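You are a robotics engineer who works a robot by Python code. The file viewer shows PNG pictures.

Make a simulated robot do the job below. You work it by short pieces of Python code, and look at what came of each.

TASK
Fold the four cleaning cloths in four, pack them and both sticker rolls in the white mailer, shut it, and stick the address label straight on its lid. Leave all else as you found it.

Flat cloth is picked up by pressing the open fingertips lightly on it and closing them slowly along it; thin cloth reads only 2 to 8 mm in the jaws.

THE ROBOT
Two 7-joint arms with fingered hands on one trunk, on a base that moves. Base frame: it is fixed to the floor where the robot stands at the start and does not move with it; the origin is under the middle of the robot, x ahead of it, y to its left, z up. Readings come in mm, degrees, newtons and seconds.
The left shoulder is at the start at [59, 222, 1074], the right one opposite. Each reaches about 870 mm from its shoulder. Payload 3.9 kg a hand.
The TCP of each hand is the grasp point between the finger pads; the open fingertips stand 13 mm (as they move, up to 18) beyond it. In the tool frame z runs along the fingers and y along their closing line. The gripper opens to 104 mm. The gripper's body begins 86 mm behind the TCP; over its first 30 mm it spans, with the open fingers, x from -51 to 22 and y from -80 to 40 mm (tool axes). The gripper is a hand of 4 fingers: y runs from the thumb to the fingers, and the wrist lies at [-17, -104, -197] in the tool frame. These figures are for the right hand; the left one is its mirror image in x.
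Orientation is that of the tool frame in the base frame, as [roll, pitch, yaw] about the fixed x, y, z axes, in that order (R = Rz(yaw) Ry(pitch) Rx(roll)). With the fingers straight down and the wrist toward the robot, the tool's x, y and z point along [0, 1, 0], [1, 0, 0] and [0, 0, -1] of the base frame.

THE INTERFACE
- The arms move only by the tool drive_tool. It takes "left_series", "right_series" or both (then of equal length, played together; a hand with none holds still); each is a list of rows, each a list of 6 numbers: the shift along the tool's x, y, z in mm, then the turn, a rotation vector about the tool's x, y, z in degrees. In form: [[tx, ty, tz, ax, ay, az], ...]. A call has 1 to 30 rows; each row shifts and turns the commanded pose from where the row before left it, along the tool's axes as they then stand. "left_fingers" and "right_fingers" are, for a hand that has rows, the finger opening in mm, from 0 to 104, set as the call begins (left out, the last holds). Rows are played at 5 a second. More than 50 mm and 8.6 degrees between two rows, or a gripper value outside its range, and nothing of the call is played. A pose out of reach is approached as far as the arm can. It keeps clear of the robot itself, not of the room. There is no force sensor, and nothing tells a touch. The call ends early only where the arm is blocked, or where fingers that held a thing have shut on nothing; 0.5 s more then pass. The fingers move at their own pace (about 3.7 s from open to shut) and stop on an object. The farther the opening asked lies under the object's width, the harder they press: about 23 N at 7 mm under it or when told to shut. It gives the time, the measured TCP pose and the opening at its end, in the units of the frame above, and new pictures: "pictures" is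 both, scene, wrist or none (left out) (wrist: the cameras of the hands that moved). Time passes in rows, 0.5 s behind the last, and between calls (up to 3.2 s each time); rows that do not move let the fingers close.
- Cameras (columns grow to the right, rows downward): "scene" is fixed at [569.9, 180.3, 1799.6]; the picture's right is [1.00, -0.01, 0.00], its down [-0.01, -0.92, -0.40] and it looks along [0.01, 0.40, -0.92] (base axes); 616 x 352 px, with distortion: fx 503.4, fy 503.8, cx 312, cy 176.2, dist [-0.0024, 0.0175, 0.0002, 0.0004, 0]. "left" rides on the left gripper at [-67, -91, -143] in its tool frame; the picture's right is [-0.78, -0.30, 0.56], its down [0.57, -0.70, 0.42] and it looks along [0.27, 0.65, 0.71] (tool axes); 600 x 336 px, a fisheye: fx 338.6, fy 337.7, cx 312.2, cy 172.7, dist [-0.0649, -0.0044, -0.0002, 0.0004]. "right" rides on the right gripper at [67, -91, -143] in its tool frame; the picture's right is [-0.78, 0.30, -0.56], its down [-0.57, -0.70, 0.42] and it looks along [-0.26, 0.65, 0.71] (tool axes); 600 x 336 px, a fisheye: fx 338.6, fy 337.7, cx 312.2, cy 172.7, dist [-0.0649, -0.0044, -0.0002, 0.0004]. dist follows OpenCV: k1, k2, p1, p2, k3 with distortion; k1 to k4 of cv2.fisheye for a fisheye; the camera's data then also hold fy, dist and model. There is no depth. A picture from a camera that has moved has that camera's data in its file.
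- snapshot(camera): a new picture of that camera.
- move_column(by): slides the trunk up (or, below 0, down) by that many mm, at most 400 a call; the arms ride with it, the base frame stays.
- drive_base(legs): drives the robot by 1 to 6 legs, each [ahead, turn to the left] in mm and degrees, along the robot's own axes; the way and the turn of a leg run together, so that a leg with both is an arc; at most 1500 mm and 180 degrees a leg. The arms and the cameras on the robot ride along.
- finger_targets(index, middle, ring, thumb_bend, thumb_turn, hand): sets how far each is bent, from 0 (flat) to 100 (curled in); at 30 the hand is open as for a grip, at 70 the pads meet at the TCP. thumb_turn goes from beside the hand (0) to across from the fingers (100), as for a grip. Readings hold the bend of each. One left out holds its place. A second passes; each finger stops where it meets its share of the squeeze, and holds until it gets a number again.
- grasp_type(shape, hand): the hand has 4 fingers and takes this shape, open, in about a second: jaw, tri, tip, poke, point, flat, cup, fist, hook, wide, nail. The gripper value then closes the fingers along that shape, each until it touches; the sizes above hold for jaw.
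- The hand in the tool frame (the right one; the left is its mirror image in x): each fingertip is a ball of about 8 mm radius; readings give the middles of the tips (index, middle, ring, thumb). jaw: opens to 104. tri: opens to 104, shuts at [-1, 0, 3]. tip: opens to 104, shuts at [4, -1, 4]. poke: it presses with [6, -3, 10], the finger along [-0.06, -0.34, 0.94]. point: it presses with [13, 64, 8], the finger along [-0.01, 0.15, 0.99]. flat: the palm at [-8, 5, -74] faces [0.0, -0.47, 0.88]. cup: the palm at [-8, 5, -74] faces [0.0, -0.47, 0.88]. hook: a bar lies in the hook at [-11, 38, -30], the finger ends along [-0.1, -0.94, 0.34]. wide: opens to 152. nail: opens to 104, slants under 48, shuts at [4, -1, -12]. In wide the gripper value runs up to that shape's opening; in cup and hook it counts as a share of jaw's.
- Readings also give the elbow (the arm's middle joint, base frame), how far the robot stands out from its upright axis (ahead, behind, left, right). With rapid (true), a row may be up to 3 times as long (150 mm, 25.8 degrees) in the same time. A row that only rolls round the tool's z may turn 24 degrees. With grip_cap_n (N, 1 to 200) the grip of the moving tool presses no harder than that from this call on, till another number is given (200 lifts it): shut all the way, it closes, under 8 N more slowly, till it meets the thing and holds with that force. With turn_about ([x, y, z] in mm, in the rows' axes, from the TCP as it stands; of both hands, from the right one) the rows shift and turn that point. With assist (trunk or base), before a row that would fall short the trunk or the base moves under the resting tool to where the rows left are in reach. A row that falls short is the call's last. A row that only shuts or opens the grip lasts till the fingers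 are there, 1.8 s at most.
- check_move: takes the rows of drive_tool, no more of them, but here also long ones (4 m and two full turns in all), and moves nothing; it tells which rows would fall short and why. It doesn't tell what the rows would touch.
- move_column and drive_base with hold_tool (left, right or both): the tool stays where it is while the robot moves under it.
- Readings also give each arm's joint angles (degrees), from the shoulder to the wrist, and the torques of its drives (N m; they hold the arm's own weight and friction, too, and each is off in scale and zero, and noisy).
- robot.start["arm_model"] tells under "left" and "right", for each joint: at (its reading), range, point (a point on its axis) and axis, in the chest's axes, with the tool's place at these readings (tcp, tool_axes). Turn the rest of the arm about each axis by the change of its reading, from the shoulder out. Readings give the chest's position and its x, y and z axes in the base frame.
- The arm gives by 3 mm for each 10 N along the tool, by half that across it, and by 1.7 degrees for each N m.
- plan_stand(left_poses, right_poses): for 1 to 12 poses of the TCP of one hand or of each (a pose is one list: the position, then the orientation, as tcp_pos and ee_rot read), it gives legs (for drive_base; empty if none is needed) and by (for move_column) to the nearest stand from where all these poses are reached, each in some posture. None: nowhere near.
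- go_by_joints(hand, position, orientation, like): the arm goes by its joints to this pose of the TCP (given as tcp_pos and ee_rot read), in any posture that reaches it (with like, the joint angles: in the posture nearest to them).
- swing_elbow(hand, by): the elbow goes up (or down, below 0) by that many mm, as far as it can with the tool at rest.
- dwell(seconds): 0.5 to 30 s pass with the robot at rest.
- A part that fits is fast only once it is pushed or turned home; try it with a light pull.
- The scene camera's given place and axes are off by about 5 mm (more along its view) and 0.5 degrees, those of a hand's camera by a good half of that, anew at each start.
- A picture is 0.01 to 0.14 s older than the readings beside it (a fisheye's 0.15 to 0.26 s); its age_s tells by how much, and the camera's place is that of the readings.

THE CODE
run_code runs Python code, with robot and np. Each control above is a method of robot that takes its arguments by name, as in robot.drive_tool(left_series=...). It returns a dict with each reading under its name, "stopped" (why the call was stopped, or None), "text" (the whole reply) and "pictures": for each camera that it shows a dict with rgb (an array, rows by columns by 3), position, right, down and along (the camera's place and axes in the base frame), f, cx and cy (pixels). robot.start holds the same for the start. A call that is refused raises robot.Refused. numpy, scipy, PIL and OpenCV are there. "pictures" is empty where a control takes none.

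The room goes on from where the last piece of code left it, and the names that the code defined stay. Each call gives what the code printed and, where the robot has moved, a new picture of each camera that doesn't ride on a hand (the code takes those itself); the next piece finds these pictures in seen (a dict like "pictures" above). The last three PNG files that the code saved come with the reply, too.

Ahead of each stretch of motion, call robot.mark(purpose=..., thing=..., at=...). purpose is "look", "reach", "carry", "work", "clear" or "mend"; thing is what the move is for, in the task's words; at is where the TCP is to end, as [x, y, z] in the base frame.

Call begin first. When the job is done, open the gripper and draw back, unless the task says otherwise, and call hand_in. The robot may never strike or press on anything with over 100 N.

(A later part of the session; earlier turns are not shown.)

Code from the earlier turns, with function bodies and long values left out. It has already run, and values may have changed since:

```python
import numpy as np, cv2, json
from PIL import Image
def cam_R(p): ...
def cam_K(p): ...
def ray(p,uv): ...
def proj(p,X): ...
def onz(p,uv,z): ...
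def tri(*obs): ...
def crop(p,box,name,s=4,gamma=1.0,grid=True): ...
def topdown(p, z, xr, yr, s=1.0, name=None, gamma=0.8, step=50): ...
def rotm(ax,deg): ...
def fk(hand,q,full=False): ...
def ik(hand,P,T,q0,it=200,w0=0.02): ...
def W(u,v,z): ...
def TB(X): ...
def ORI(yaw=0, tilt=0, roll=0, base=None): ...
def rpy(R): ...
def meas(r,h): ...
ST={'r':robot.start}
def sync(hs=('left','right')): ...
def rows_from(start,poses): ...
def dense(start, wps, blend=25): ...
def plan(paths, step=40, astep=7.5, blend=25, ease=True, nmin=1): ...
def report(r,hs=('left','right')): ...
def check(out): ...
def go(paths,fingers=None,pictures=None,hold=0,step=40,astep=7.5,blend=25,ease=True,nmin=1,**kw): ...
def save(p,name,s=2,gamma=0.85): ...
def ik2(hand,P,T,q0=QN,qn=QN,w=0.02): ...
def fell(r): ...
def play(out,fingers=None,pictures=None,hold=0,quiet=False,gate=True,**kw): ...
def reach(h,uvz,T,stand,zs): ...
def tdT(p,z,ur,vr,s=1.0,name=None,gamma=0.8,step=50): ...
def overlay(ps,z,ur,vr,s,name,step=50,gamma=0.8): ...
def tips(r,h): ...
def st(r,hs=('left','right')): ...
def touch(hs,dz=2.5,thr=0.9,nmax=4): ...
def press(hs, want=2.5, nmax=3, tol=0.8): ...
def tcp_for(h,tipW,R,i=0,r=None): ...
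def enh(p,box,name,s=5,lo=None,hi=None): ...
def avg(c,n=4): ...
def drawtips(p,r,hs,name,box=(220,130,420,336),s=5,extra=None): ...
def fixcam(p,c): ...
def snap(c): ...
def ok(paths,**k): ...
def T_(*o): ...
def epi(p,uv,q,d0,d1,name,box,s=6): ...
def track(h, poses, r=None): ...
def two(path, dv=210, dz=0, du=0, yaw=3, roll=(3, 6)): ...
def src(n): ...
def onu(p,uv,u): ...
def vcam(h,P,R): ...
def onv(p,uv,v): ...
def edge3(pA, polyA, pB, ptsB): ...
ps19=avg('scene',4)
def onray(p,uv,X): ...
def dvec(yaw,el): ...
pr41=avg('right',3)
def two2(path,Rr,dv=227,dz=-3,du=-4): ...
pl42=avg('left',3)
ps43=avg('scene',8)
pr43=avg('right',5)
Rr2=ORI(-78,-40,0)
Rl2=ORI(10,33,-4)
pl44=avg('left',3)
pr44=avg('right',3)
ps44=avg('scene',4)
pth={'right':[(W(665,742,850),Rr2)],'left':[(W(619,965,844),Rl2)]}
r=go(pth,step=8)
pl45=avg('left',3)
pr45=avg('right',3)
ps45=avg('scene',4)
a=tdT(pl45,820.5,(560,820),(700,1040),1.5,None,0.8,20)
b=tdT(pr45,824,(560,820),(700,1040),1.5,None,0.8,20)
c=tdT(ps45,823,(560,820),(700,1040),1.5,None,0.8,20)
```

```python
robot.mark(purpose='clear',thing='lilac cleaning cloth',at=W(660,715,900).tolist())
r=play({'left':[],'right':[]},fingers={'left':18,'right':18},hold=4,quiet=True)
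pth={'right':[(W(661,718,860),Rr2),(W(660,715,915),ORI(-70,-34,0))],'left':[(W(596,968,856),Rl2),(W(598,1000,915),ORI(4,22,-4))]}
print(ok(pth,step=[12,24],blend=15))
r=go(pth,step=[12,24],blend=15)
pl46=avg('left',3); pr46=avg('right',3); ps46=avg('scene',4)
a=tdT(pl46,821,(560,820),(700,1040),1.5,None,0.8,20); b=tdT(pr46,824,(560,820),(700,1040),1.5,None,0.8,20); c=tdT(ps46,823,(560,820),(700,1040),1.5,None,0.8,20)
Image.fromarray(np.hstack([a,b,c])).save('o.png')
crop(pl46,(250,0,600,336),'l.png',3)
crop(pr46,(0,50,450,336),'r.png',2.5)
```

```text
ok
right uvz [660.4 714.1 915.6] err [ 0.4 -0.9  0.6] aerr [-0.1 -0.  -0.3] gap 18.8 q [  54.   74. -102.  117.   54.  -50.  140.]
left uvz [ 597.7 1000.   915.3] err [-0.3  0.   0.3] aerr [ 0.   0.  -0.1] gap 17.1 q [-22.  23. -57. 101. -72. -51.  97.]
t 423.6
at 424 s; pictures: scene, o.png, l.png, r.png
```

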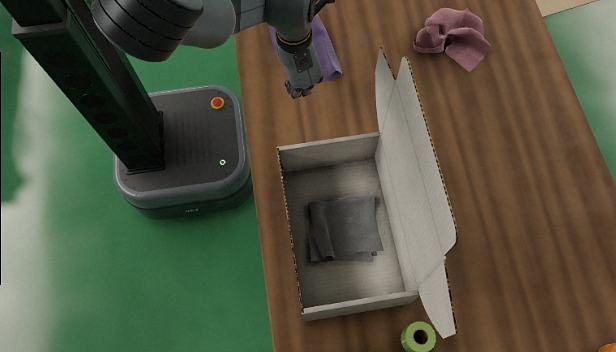

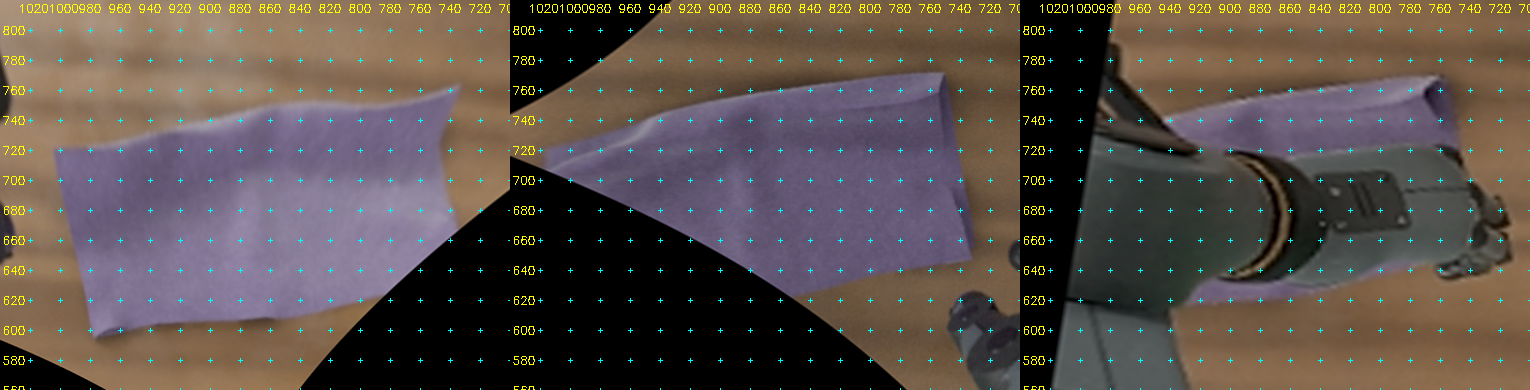

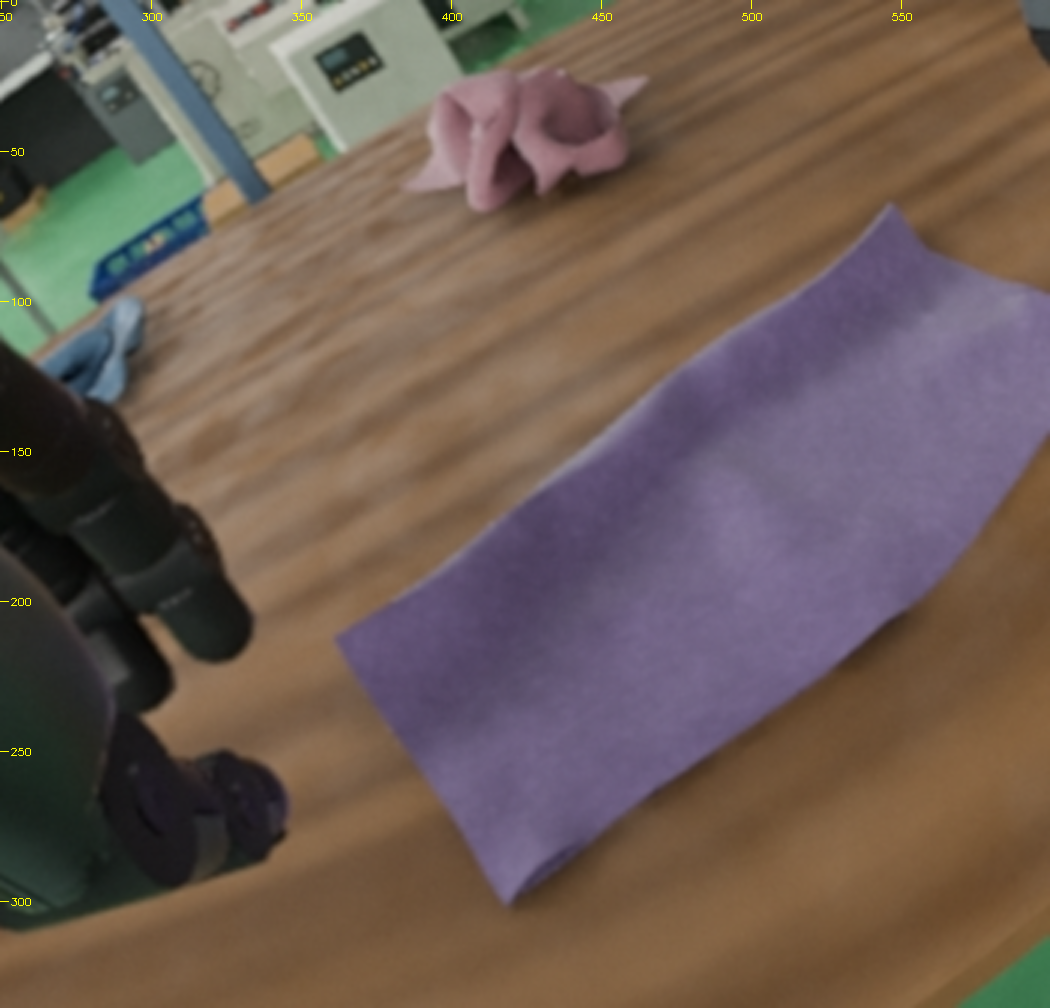

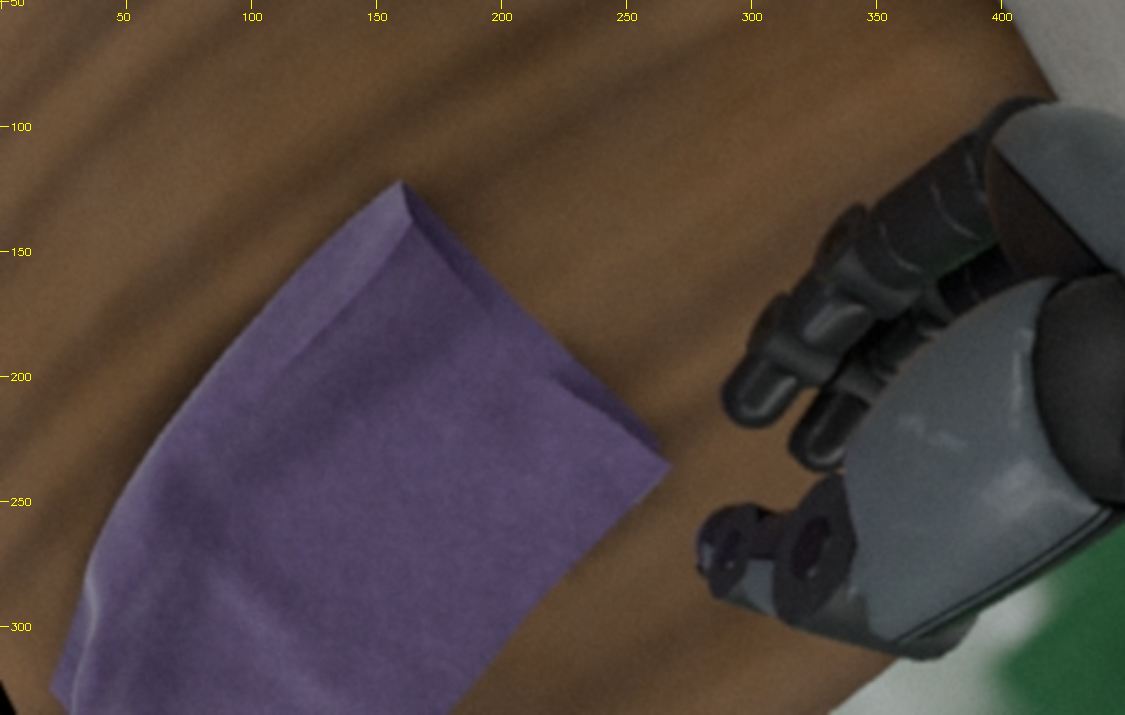

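```python
robot.mark(purpose='reach',thing='lilac cleaning cloth',at=W(688,866,835).tolist())
R101=ORI(101,0.5)
for mid in [(W(672,770,950),ORI(10,-15)),(W(672,770,950),ORI(10,-25)),(W(690,780,960),ORI(10,0,-10))]:
    pth={'right':[mid,(W(688,864,890),R101)]}
    tst={'right':pth['right']+[(W(688,866,833),R101),(W(690,850,970),ORI(95,0)),(W(692,680,1070),ORI(88,-15)),(W(696,480,1070),ORI(88,-28)),(W(696,328,1020),ORI(88,-30)),(W(696,308,960),ORI(88,-32)),(W(696,440,856),ORI(90,-25))]}
    print(ok(pth,astep=8.3,blend=40),'|',ok(tst)); print(track('right',plan(pth,astep=8.3,blend=40)['right'])[::4].round())
```

```text
ok | ok
[[  54.   74. -103.  117.   52.  -50.  137.    0.    0.]
 [  57.   73. -107.  120.   37.  -49.  118.    0.    0.]
 [  61.   71. -112.  121.   24.  -45.   99.    0.    0.]
 [  64.   69. -117.  116.   15.  -28.   79.    0.    0.]
 [  70.   60. -124.  105.   11.   -3.   60.    0.    0.]
 [  73.   47. -130.   88.    5.   21.   47.    0.    0.]]
ok | ok
[[  54.   74. -103.  117.   53.  -50.  136.    0.    0.]
 [  60.   72. -107.  118.   47.  -49.  111.    0.    0.]
 [  65.   68. -111.  119.   43.  -46.   86.    0.    0.]
 [  68.   65. -116.  116.   38.  -30.   62.    0.    0.]
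 [  75.   57. -128.  108.   41.   -7.   37.    0.    0.]
 [  82.   41. -141.   93.   35.   20.   26.    0.    0.]]
ok | ok
[[  54.   74. -103.  117.   51.  -51.  138.    0.    0.]
 [  57.   71. -108.  121.   29.  -57.  128.    0.    0.]
 [  60.   67. -114.  122.    8.  -59.  114.    0.    0.]
 [  63.   67. -120.  118.   -9.  -45.  100.    0.    0.]
 [  64.   64. -119.  106.  -21.  -13.   89.    0.    0.]
 [  61.   55. -113.   88.  -27.   19.   74.    0.    0.]]
at 424 s; pictures: scene
```

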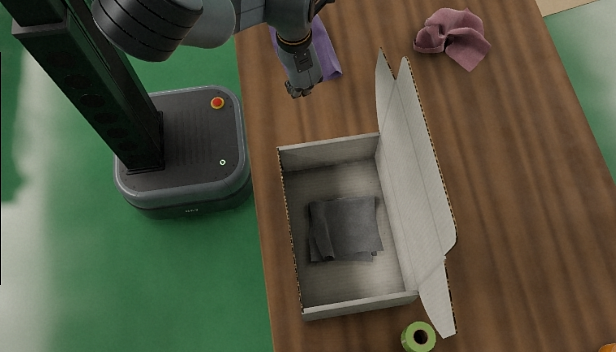

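```python
pth={'right':[(W(672,770,950),ORI(10,-15)),(W(688,864,890),R101)]}
r=go(pth,fingers={'right':44},astep=8.3,blend=40)
print(TB(np.array(r['right_elbow'])))
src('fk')
pl47=avg('left',3); pr47=avg('right',3); ps47=avg('scene',4)
a=tdT(pl47,821,(560,820),(700,1040),1.5,None,0.8,20); b=tdT(pr47,824,(560,820),(700,1040),1.5,None,0.8,20); c=tdT(ps47,823,(560,820),(700,1040),1.5,None,0.8,20)
Image.fromarray(np.hstack([a,b,c])).save('o.png')
crop(pr47,(0,0,600,336),'r.png',2)
```

```text
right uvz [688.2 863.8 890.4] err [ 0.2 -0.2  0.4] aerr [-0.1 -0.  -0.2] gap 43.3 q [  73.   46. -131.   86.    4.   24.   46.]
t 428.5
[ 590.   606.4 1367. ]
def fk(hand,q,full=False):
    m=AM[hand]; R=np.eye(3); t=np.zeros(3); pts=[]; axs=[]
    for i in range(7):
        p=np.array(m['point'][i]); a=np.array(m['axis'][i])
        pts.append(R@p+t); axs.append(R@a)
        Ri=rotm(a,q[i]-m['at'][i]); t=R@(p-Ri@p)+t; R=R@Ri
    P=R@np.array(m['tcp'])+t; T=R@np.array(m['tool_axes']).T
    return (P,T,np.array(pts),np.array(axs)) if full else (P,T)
at 428 s; pictures: scene, o.png, r.png
```

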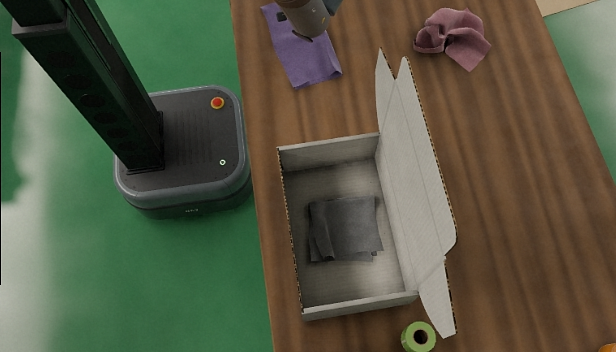

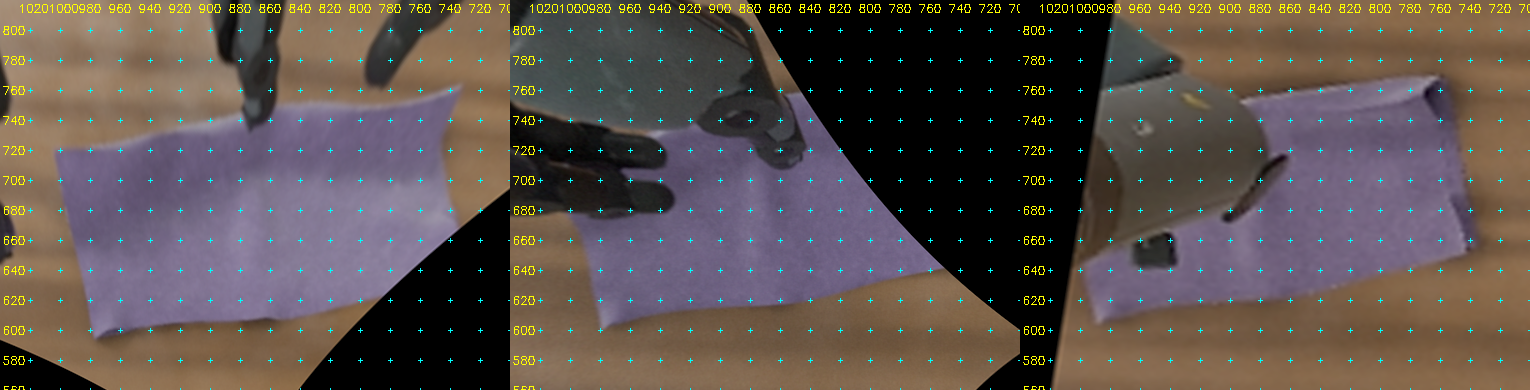

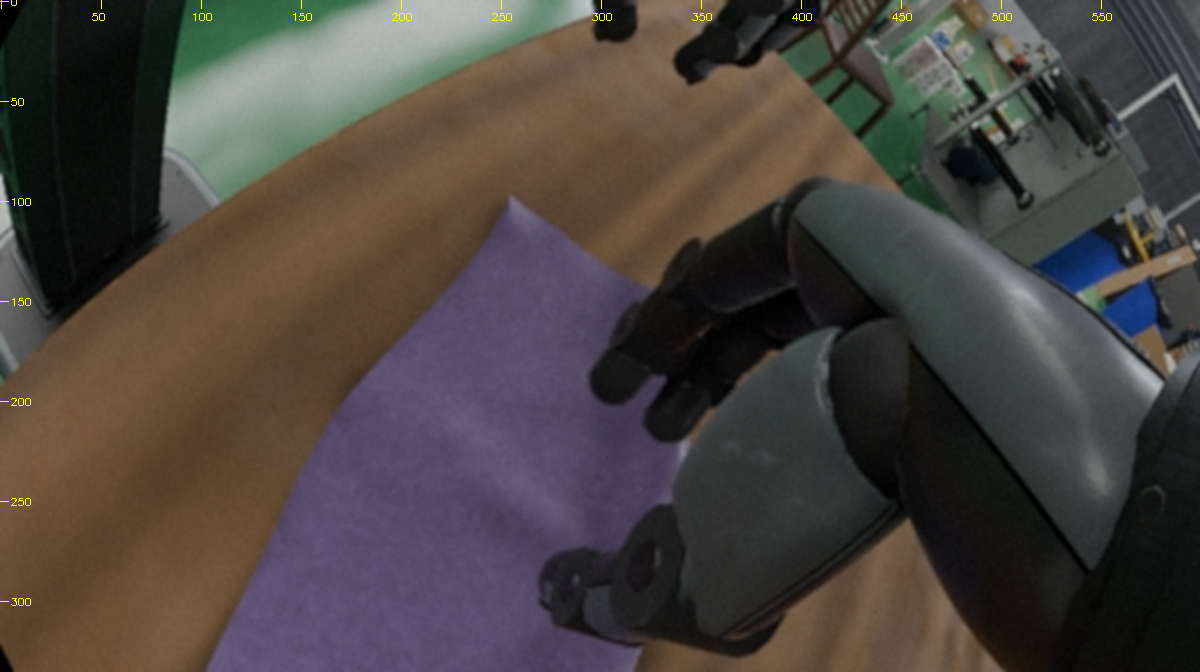

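```python
r=go({'right':[(W(684,866,848),R101),(W(684,866,831.3),R101)]},step=[24,10],blend=5)
st(r,['right'])
r=press(['right'],3.6)
robot.mark(purpose='work',thing='lilac cleaning cloth',at=W(684,866,835).tolist())
r=play({'right':[]},fingers={'right':0},hold=9)
st(r,['right'])
pl48=avg('left',4); pr48=avg('right',4); ps48=avg('scene',3)
enh(pl48,(380,80,600,300),'l.png',5,lo=20,hi=170)
enh(pr48,(100,100,360,336),'r.png',4,lo=10,hi=150)
```

```text
right uvz [684.9 866.3 834.8] err [0.9 0.3 3.5] aerr [ 0.1 -0.2 -0.3] gap 43.6 q [  64.   39. -128.   75.    6.   25.   42.]
t 430.0
right err [0.9 0.3 3.5] tipz [830.8 831.1 835.1 831.3] gap 43.6 tq [10.57, 4.67, 3.18, 0.0, -0.15, -0.26, -0.09] bend [53.0, 54.0, 53.0, 53.0, 100.0]
touch z {'right': np.float64(834.8)}
right err [0.9 0.3 3.5] tipz [830.8 831.1 835.1 831.3] gap 43.6 tq [10.57, 4.67, 3.18, 0.0, -0.15, -0.26, -0.09] bend [53.0, 54.0, 53.0, 53.0, 100.0]
right uvz [685.6 866.6 835.3] err [1.6 0.6 4. ] aerr [ 0.1 -0.3 -0.3] gap 0.0 q [  64.   39. -128.   75.    6.   25.   42.]
t 433.9
right err [1.6 0.6 4. ] tipz [831.6 831.4 834.4 831.9] gap 0.0 tq [9.51, 4.49, 2.63, -0.07, -0.11, -0.1, -0.09] bend [70.0, 71.0, 72.0, 67.0, 100.0]
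at 434 s; pictures: scene, l.png, r.png
```

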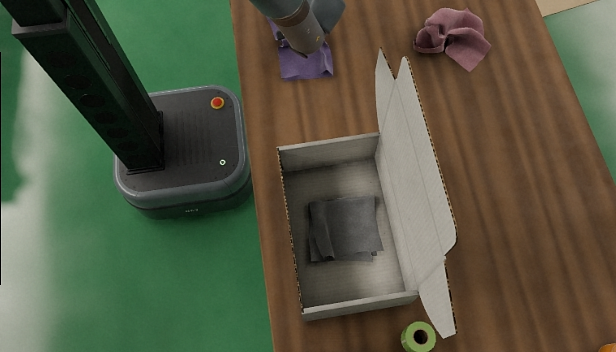

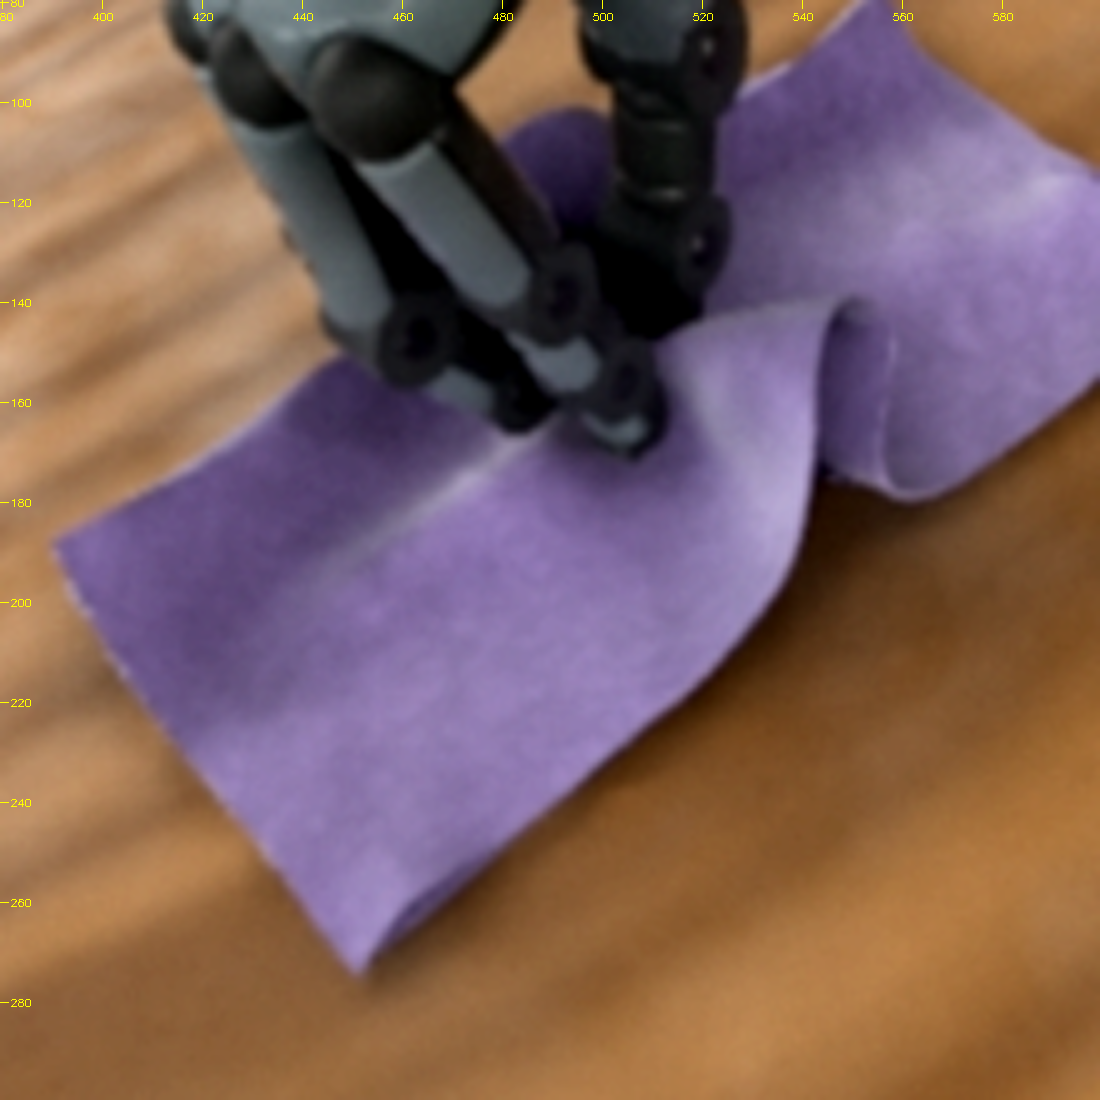

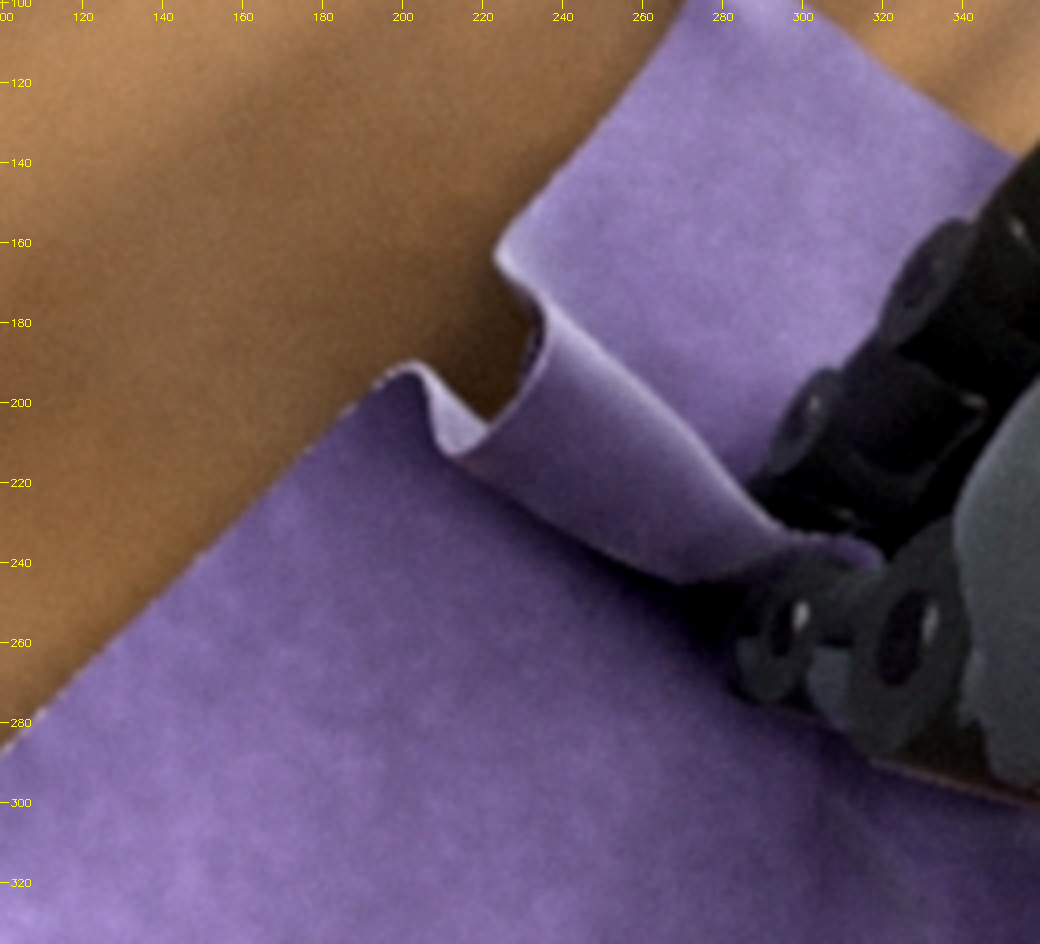

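```python
robot.mark(purpose='carry',thing='lilac cleaning cloth',at=W(696,440,858).tolist())
r=go({'right':[(W(684,866,890),R101)]},step=16)
pl49=avg('left',3); pr49=avg('right',3)
enh(pl49,(380,40,600,280),'l.png',4,lo=20,hi=170)
enh(pr49,(100,100,360,336),'r.png',4,lo=10,hi=150)
st(r,['right'])
```

```text
right uvz [684.8 865.4 890.1] err [ 0.8 -0.6  0.1] aerr [-0.1 -0.2 -0.2] gap 0.0 q [  73.   46. -130.   87.    3.   23.   46.]
t 435.3
right err [ 0.8 -0.6  0.1] tipz [886.4 886.2 889.1 886.7] gap 0.0 tq [12.85, 4.94, 5.4, 0.04, 0.16, 0.63, 0.01] bend [70.0, 71.0, 72.0, 68.0, 100.0]
at 435 s; pictures: scene, l.png, r.png
```

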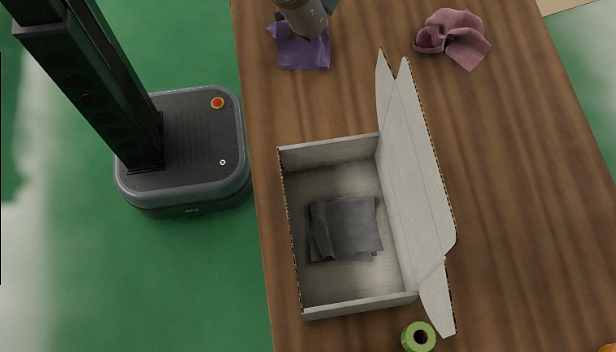

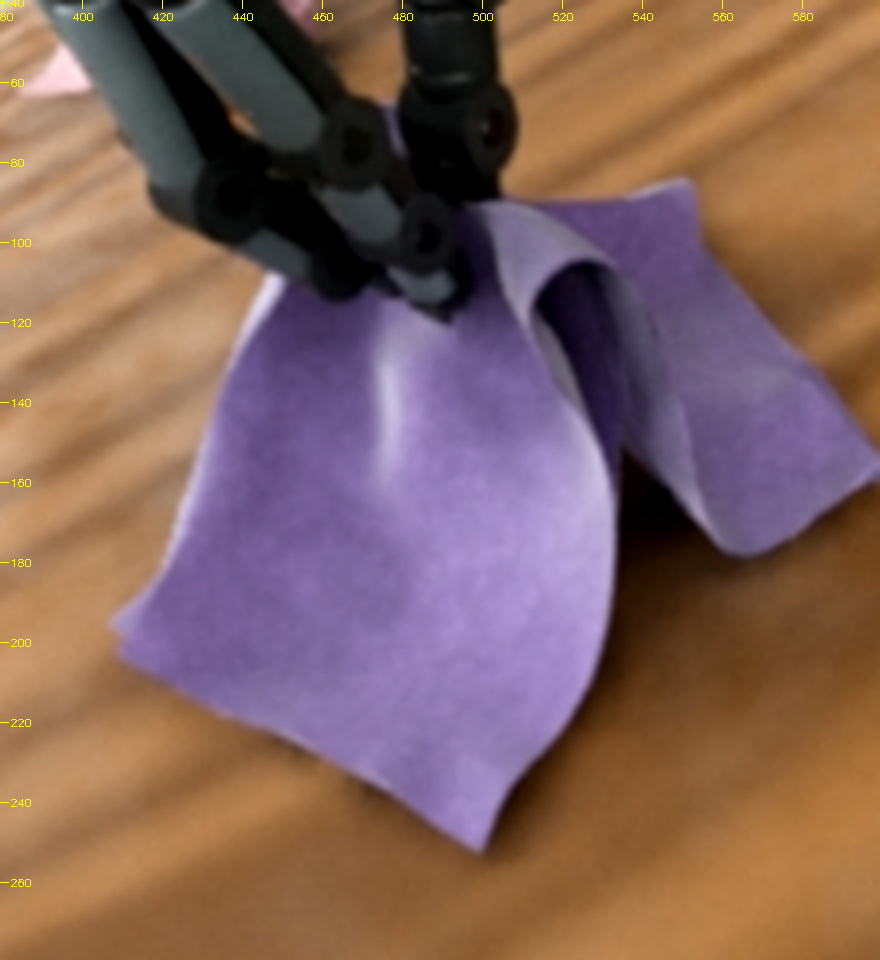

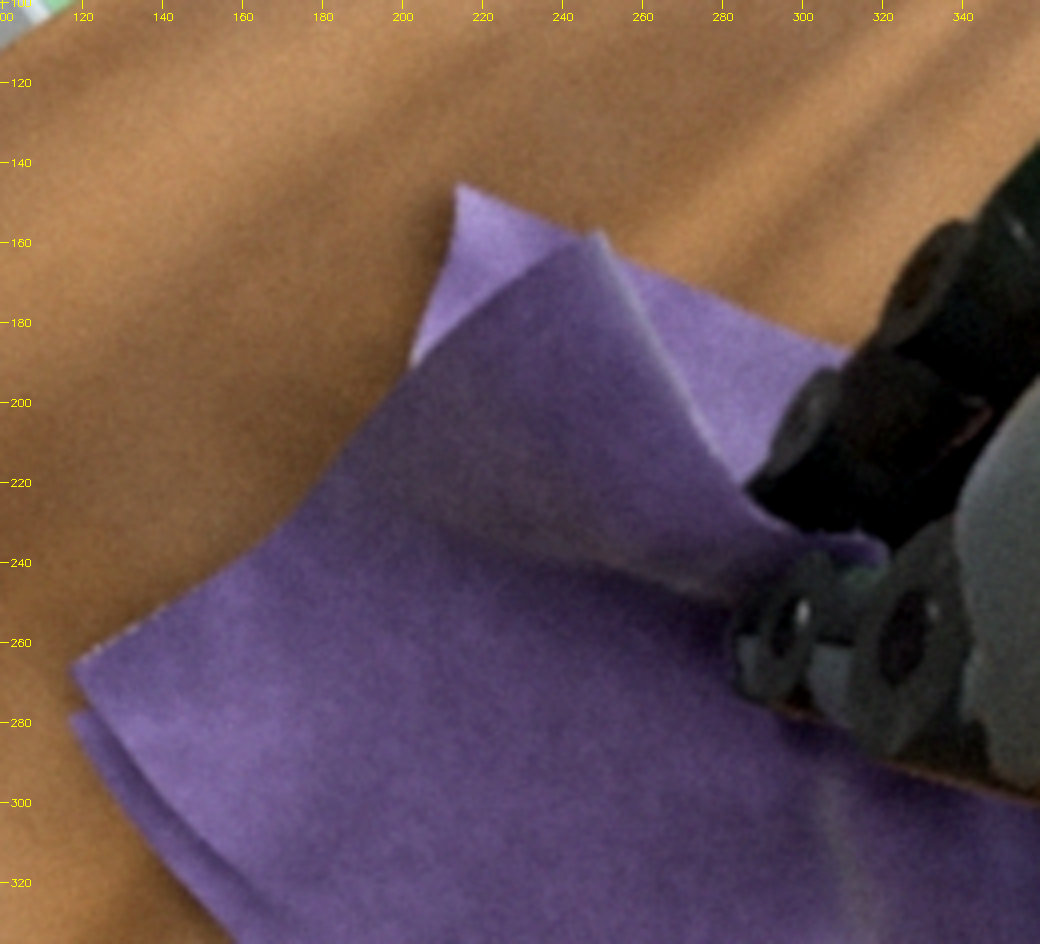

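```python
def armpts(h,q,r=None):
    r=r or ST['r']; C=np.array(r['chest position']); A=np.array(r['chest axes'])
    P,T,pts,axs=fk(h,q,True); return TB(C+pts@A)
wp=[(686,850,985,ORI(97,-2)),(692,680,1075,ORI(90,-15)),(696,490,1078,ORI(89,-28)),(698,345,1030,ORI(89,-30)),(698,322,968,ORI(89,-32)),(698,350,933,ORI(89,-30)),(698,415,870,ORI(90,-27)),(698,449,853,ORI(90,-25))]
pth={'right':[(W(*w[:3]),w[3]) for w in wp]}
stp=[26,36,36,36,25,18,18,14]
out=plan(pth,step=stp,blend=40)
print(ok(pth,step=stp,blend=40))
tr=track('right',out['right'])
for (P,R),q in list(zip(out['right'],tr))[::4]:
    a=armpts('right',q[:7]); print(TB(P).round(),q.round(),'elbow',a[3].round(),'wrist',a[5].round())
```

```text
ok
[684. 864. 903.] [  75.   47. -131.   89.    3.   22.   47.    0.    0.] elbow [ 589.  601. 1377.] wrist [ 720.  764. 1099.]
[687. 826. 997.] [  93.   59. -140.  105.   -1.   21.   57.    0.    0.] elbow [ 571.  575. 1472.] wrist [ 714.  736. 1199.]
[ 691.  702. 1063.] [ 106.   77. -147.  105.  -30.   33.   80.    3.    0.] elbow [ 500.  525. 1524.] wrist [ 710.  647. 1279.]
[ 694.  563. 1077.] [ 106.   88. -147.   95.  -44.   45.   80.    0.    0.] elbow [ 451.  497. 1519.] wrist [ 711.  544. 1299.]
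[ 697.  426. 1057.] [  95.   88. -145.   77.  -38.   49.   63.    0.    0.] elbow [ 452.  490. 1495.] wrist [ 714.  429. 1279.]
[698. 331. 993.] [  71.   77. -139.   52.  -18.   51.   44.    0.    0.] elbow [ 485.  496. 1425.] wrist [ 715.  344. 1216.]
[698. 357. 927.] [  62.   70. -135.   47.  -11.   47.   41.    0.    0.] elbow [ 498.  507. 1379.] wrist [ 715.  364. 1150.]
[698. 407. 879.] [  58.   65. -133.   48.   -9.   43.   41.    0.    0.] elbow [ 506.  518. 1354.] wrist [ 715.  405. 1101.]
[698. 449. 853.] [  57.   62. -132.   51.   -8.   40.   42.    0.    0.] elbow [ 511.  525. 1342.] wrist [ 715.  437. 1075.]
at 435 s; pictures: scene
```

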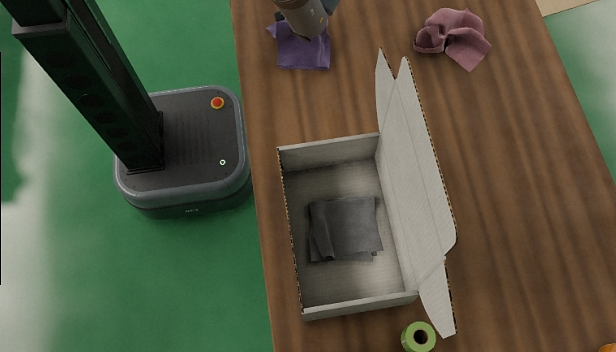

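```python
def armax(h,q,r=None):
    r=r or ST['r']; A=np.array(r['chest axes']); P,T,pts,axs=fk(h,q,True); return TB(axs@A)
q=np.array(ST['r']['right_joint angles'])
print(armpts('right',q).round()); print(armax('right',q).round(2))
print(armax('right',tr[-1][:7])[4:].round(2), armpts('right',tr[-1][:7]).round())
q0=np.array([14,83,-46,77,124,-43,-73.]); print(armax('right',q0)[4:].round(2))
q1=np.array([-8,23,-2,87,103,-67,-18.]); print(armax('right',q1)[4:].round(2),armpts('right',q1).round())
def drawarm(p,q,name,box=(0,0,616,352),s=2,r=None):
    r=r or ST['r']; pts=armpts('right',q,r); ax=armax('right',q,r)
    im=Image.fromarray(p['rgb']).crop(box).resize(((box[2]-box[0])*s,(box[3]-box[1])*s),Image.BICUBIC)
    from PIL import ImageDraw
    d=ImageDraw.Draw(im)
    f=lambda X:tuple(((proj(p,W(*X))[0]-box[:2])*s).tolist())
    d.line([f(pts[3]),f(pts[5])],fill='yellow')
    d.line([f(pts[5]),f(pts[5]+ax[5]*50)],fill='red',width=2); d.line([f(pts[5]),f(pts[5]-ax[5]*50)],fill='cyan',width=2)
    im.save(name)
drawarm(ps19,q1,'a.png',box=(150,0,400,160),s=4)
```

```text
[[ 324.  815. 1409.]
 [ 343.  749. 1423.]
 [ 415.  702. 1414.]
 [ 588.  605. 1365.]
 [ 636.  631. 1266.]
 [ 720.  764. 1086.]
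 [ 714.  797. 1042.]]
[[-0.  -1.   0.3]
 [-0.3 -0.3 -0.9]
 [ 0.8 -0.5 -0.1]
 [ 0.5  0.7  0.4]
 [ 0.2  0.4 -0.9]
 [ 0.6  0.7  0.4]
 [-0.1  0.6 -0.8]]
[[ 0.4 -0.3 -0.8]
 [ 0.7  0.7  0.1]
 [ 0.   0.2 -1. ]] [[ 324.  815. 1409.]
 [ 340.  748. 1418.]
 [ 391.  679. 1404.]
 [ 511.  525. 1342.]
 [ 570.  468. 1264.]
 [ 715.  437. 1075.]
 [ 715.  449. 1021.]]
[[ 0.8 -0.1 -0.6]
 [-0.4 -0.8 -0.5]
 [ 0.3  0.3 -0.9]]
[[ 1.  -0.  -0.2]
 [-0.2 -0.2 -1. ]
 [ 0.4  0.9 -0.2]] [[ 324.  815. 1409.]
 [ 320.  745. 1409.]
 [ 308.  712. 1330.]
 [ 309.  633. 1141.]
 [ 410.  617. 1094.]
 [ 625.  598.  989.]
 [ 646.  647.  976.]]
at 435 s; pictures: a.png
```

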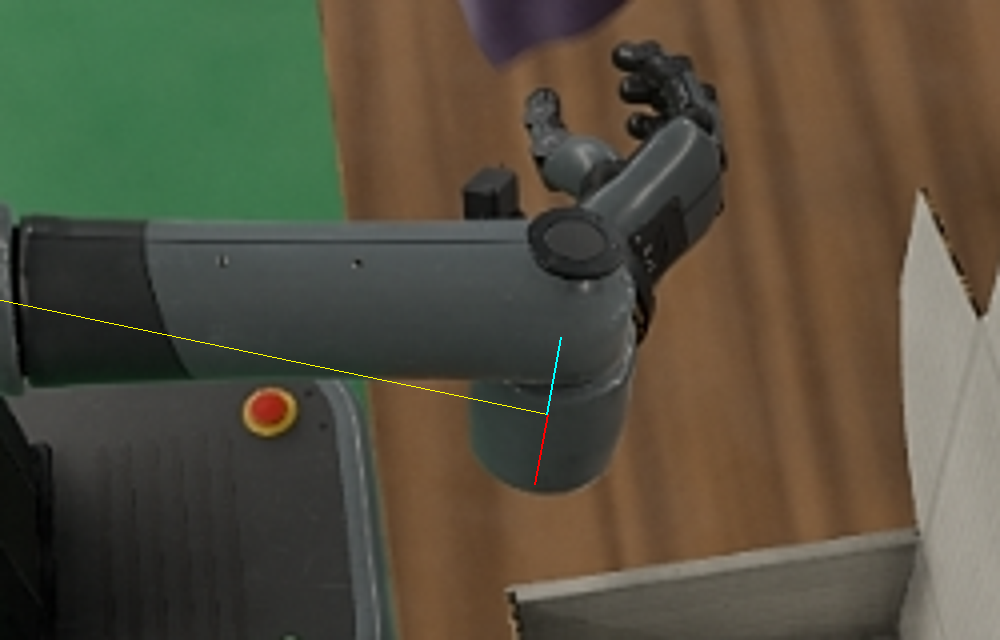

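```python
r=play(out)
print(TB(np.array(r['right_elbow'])))
st(r,['right'])
pr50=avg('right',4); ps50=avg('scene',4)
crop(pr50,(0,0,600,336),'r.png',2,gamma=0.8)
enh(ps50,(280,140,420,300),'g.png',6)
```

```text
right uvz [697.9 448.4 853.5] err [-0.1 -0.6  0.5] aerr [-0.1 -0.2 -0. ] gap 0.0 q [  50.   64. -116.   48.  -24.   42.   48.]
t 442.7
[ 492.7  515.9 1329.9]
right err [-0.1 -0.6  0.5] tipz [849.1 848.7 852.4 856.1] gap 0.0 tq [10.94, 11.82, 3.55, -3.06, 0.55, 0.17, -0.03] bend [70.0, 71.0, 72.0, 68.0, 100.0]
at 443 s; pictures: scene, r.png, g.png
```

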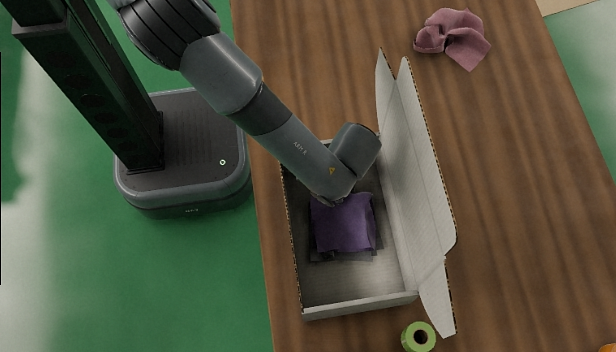

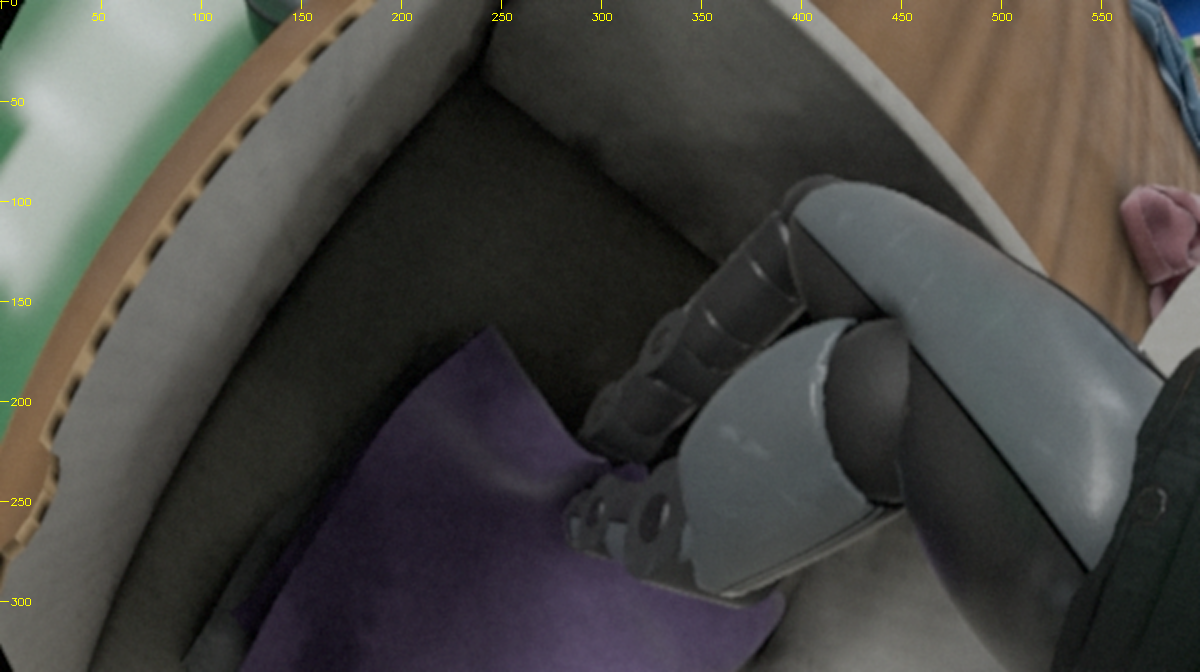

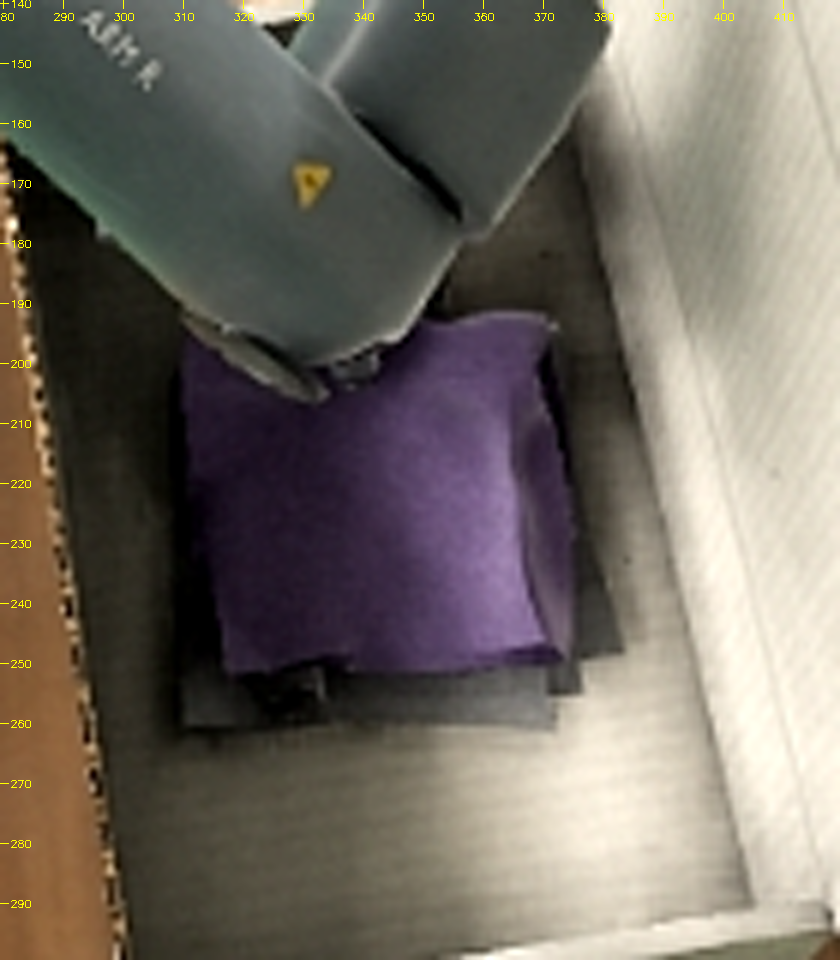

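```python
robot.mark(purpose='clear',thing='lilac cleaning cloth',at=W(690,470,1000).tolist())
r=play({'right':[]},fingers={'right':24},hold=5,quiet=True)
pth={'right':[(W(698,460,875),ORI(90,-25)),(W(694,457,925),ORI(88,-22)),(W(685,480,1005),ORI(62,-14))]}
print(ok(pth,step=[12,22,36],blend=15))
r=go(pth,step=[12,22,36],blend=15)
pr51=avg('right',4); ps51=avg('scene',6)
overlay([ps51,pr51],840,(600,810),(290,490),3,'o.png',step=20)
overlay([ps51,pl42,pr41],823,(900,1160),(660,940),2,'g.png',step=20)
enh(ps51,(400,0,505,85),'a.png',11,lo=30,hi=190)
```

```text
ok
right uvz [ 684.2  479.9 1005.9] err [-0.8 -0.1  0.9] aerr [-0.1 -0.3 -0. ] gap 23.5 q [  66.   93. -118.   82.  -25.   40.   74.]
t 447.0
at 447 s; pictures: scene, o.png, g.png, a.png
```

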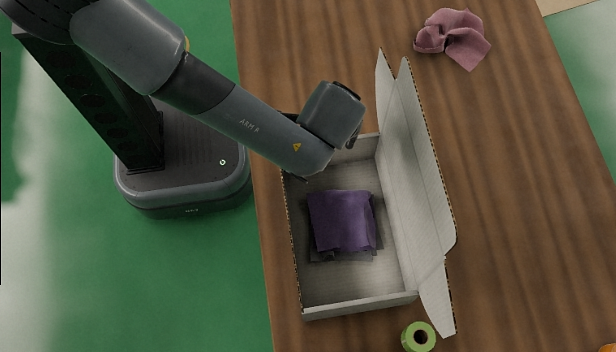

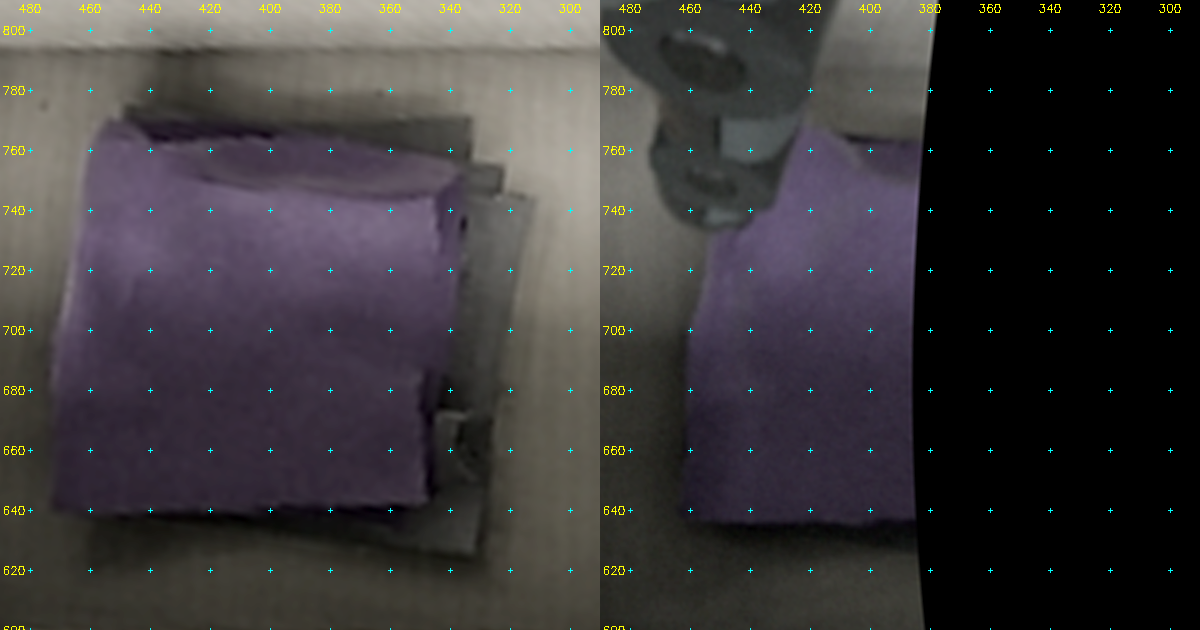

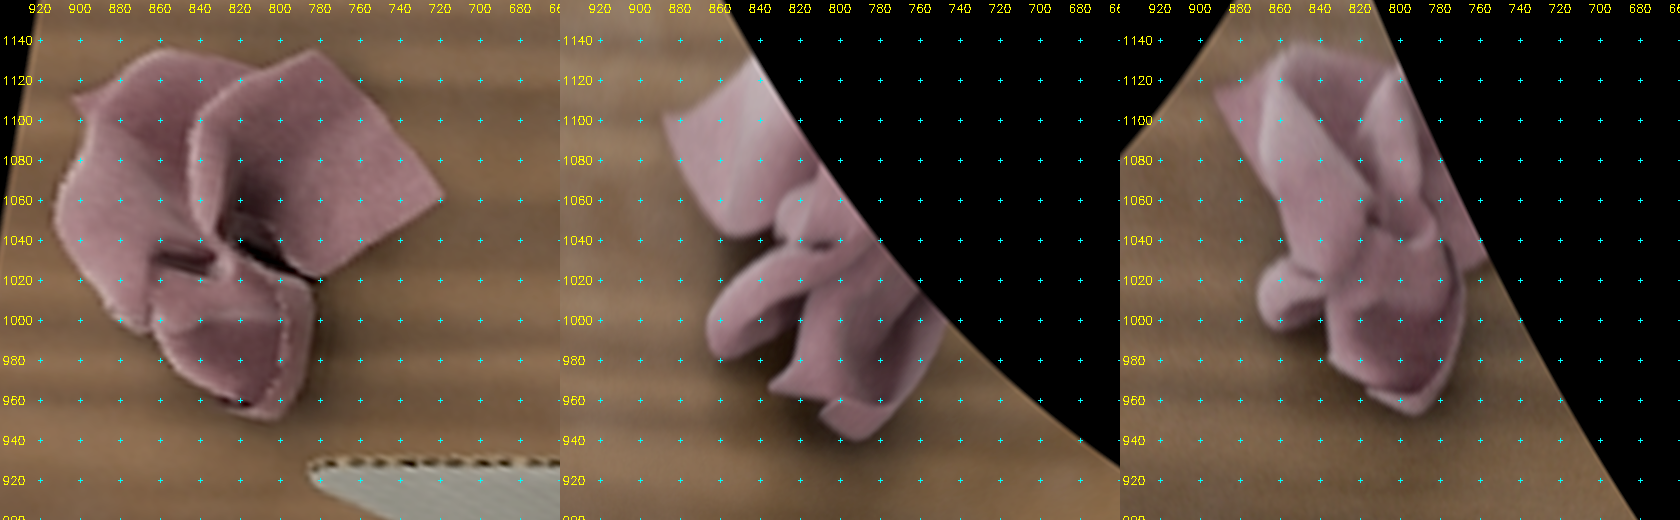

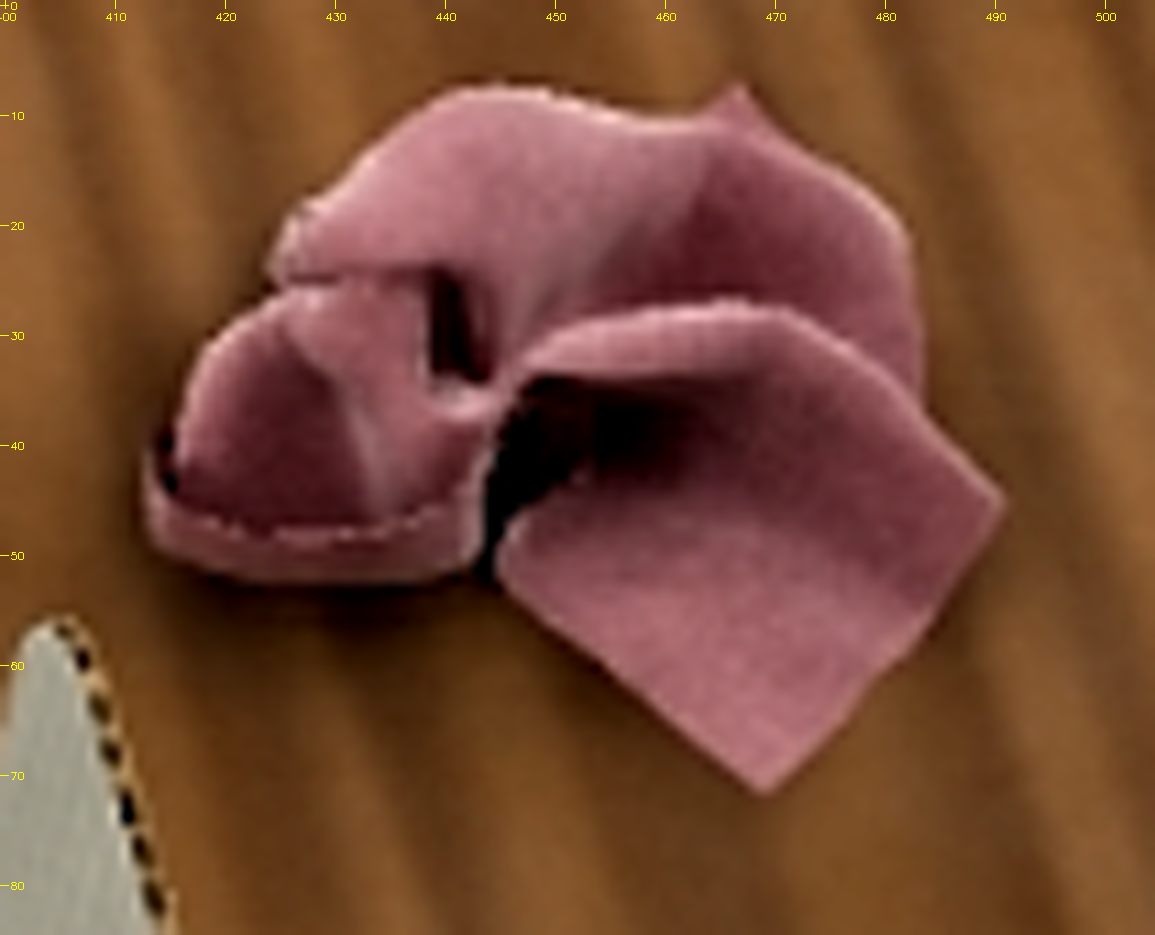

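```python
pl52=avg('left',6)
enh(pr43,(0,0,160,170),'a.png',6,lo=20,hi=150)
enh(pl42,(335,0,500,65),'g.png',8,lo=40,hi=220)
enh(pl52,(375,10,475,80),'l.png',12,lo=40,hi=220)
```

```text
at 447 s; pictures: a.png, g.png, l.png
```

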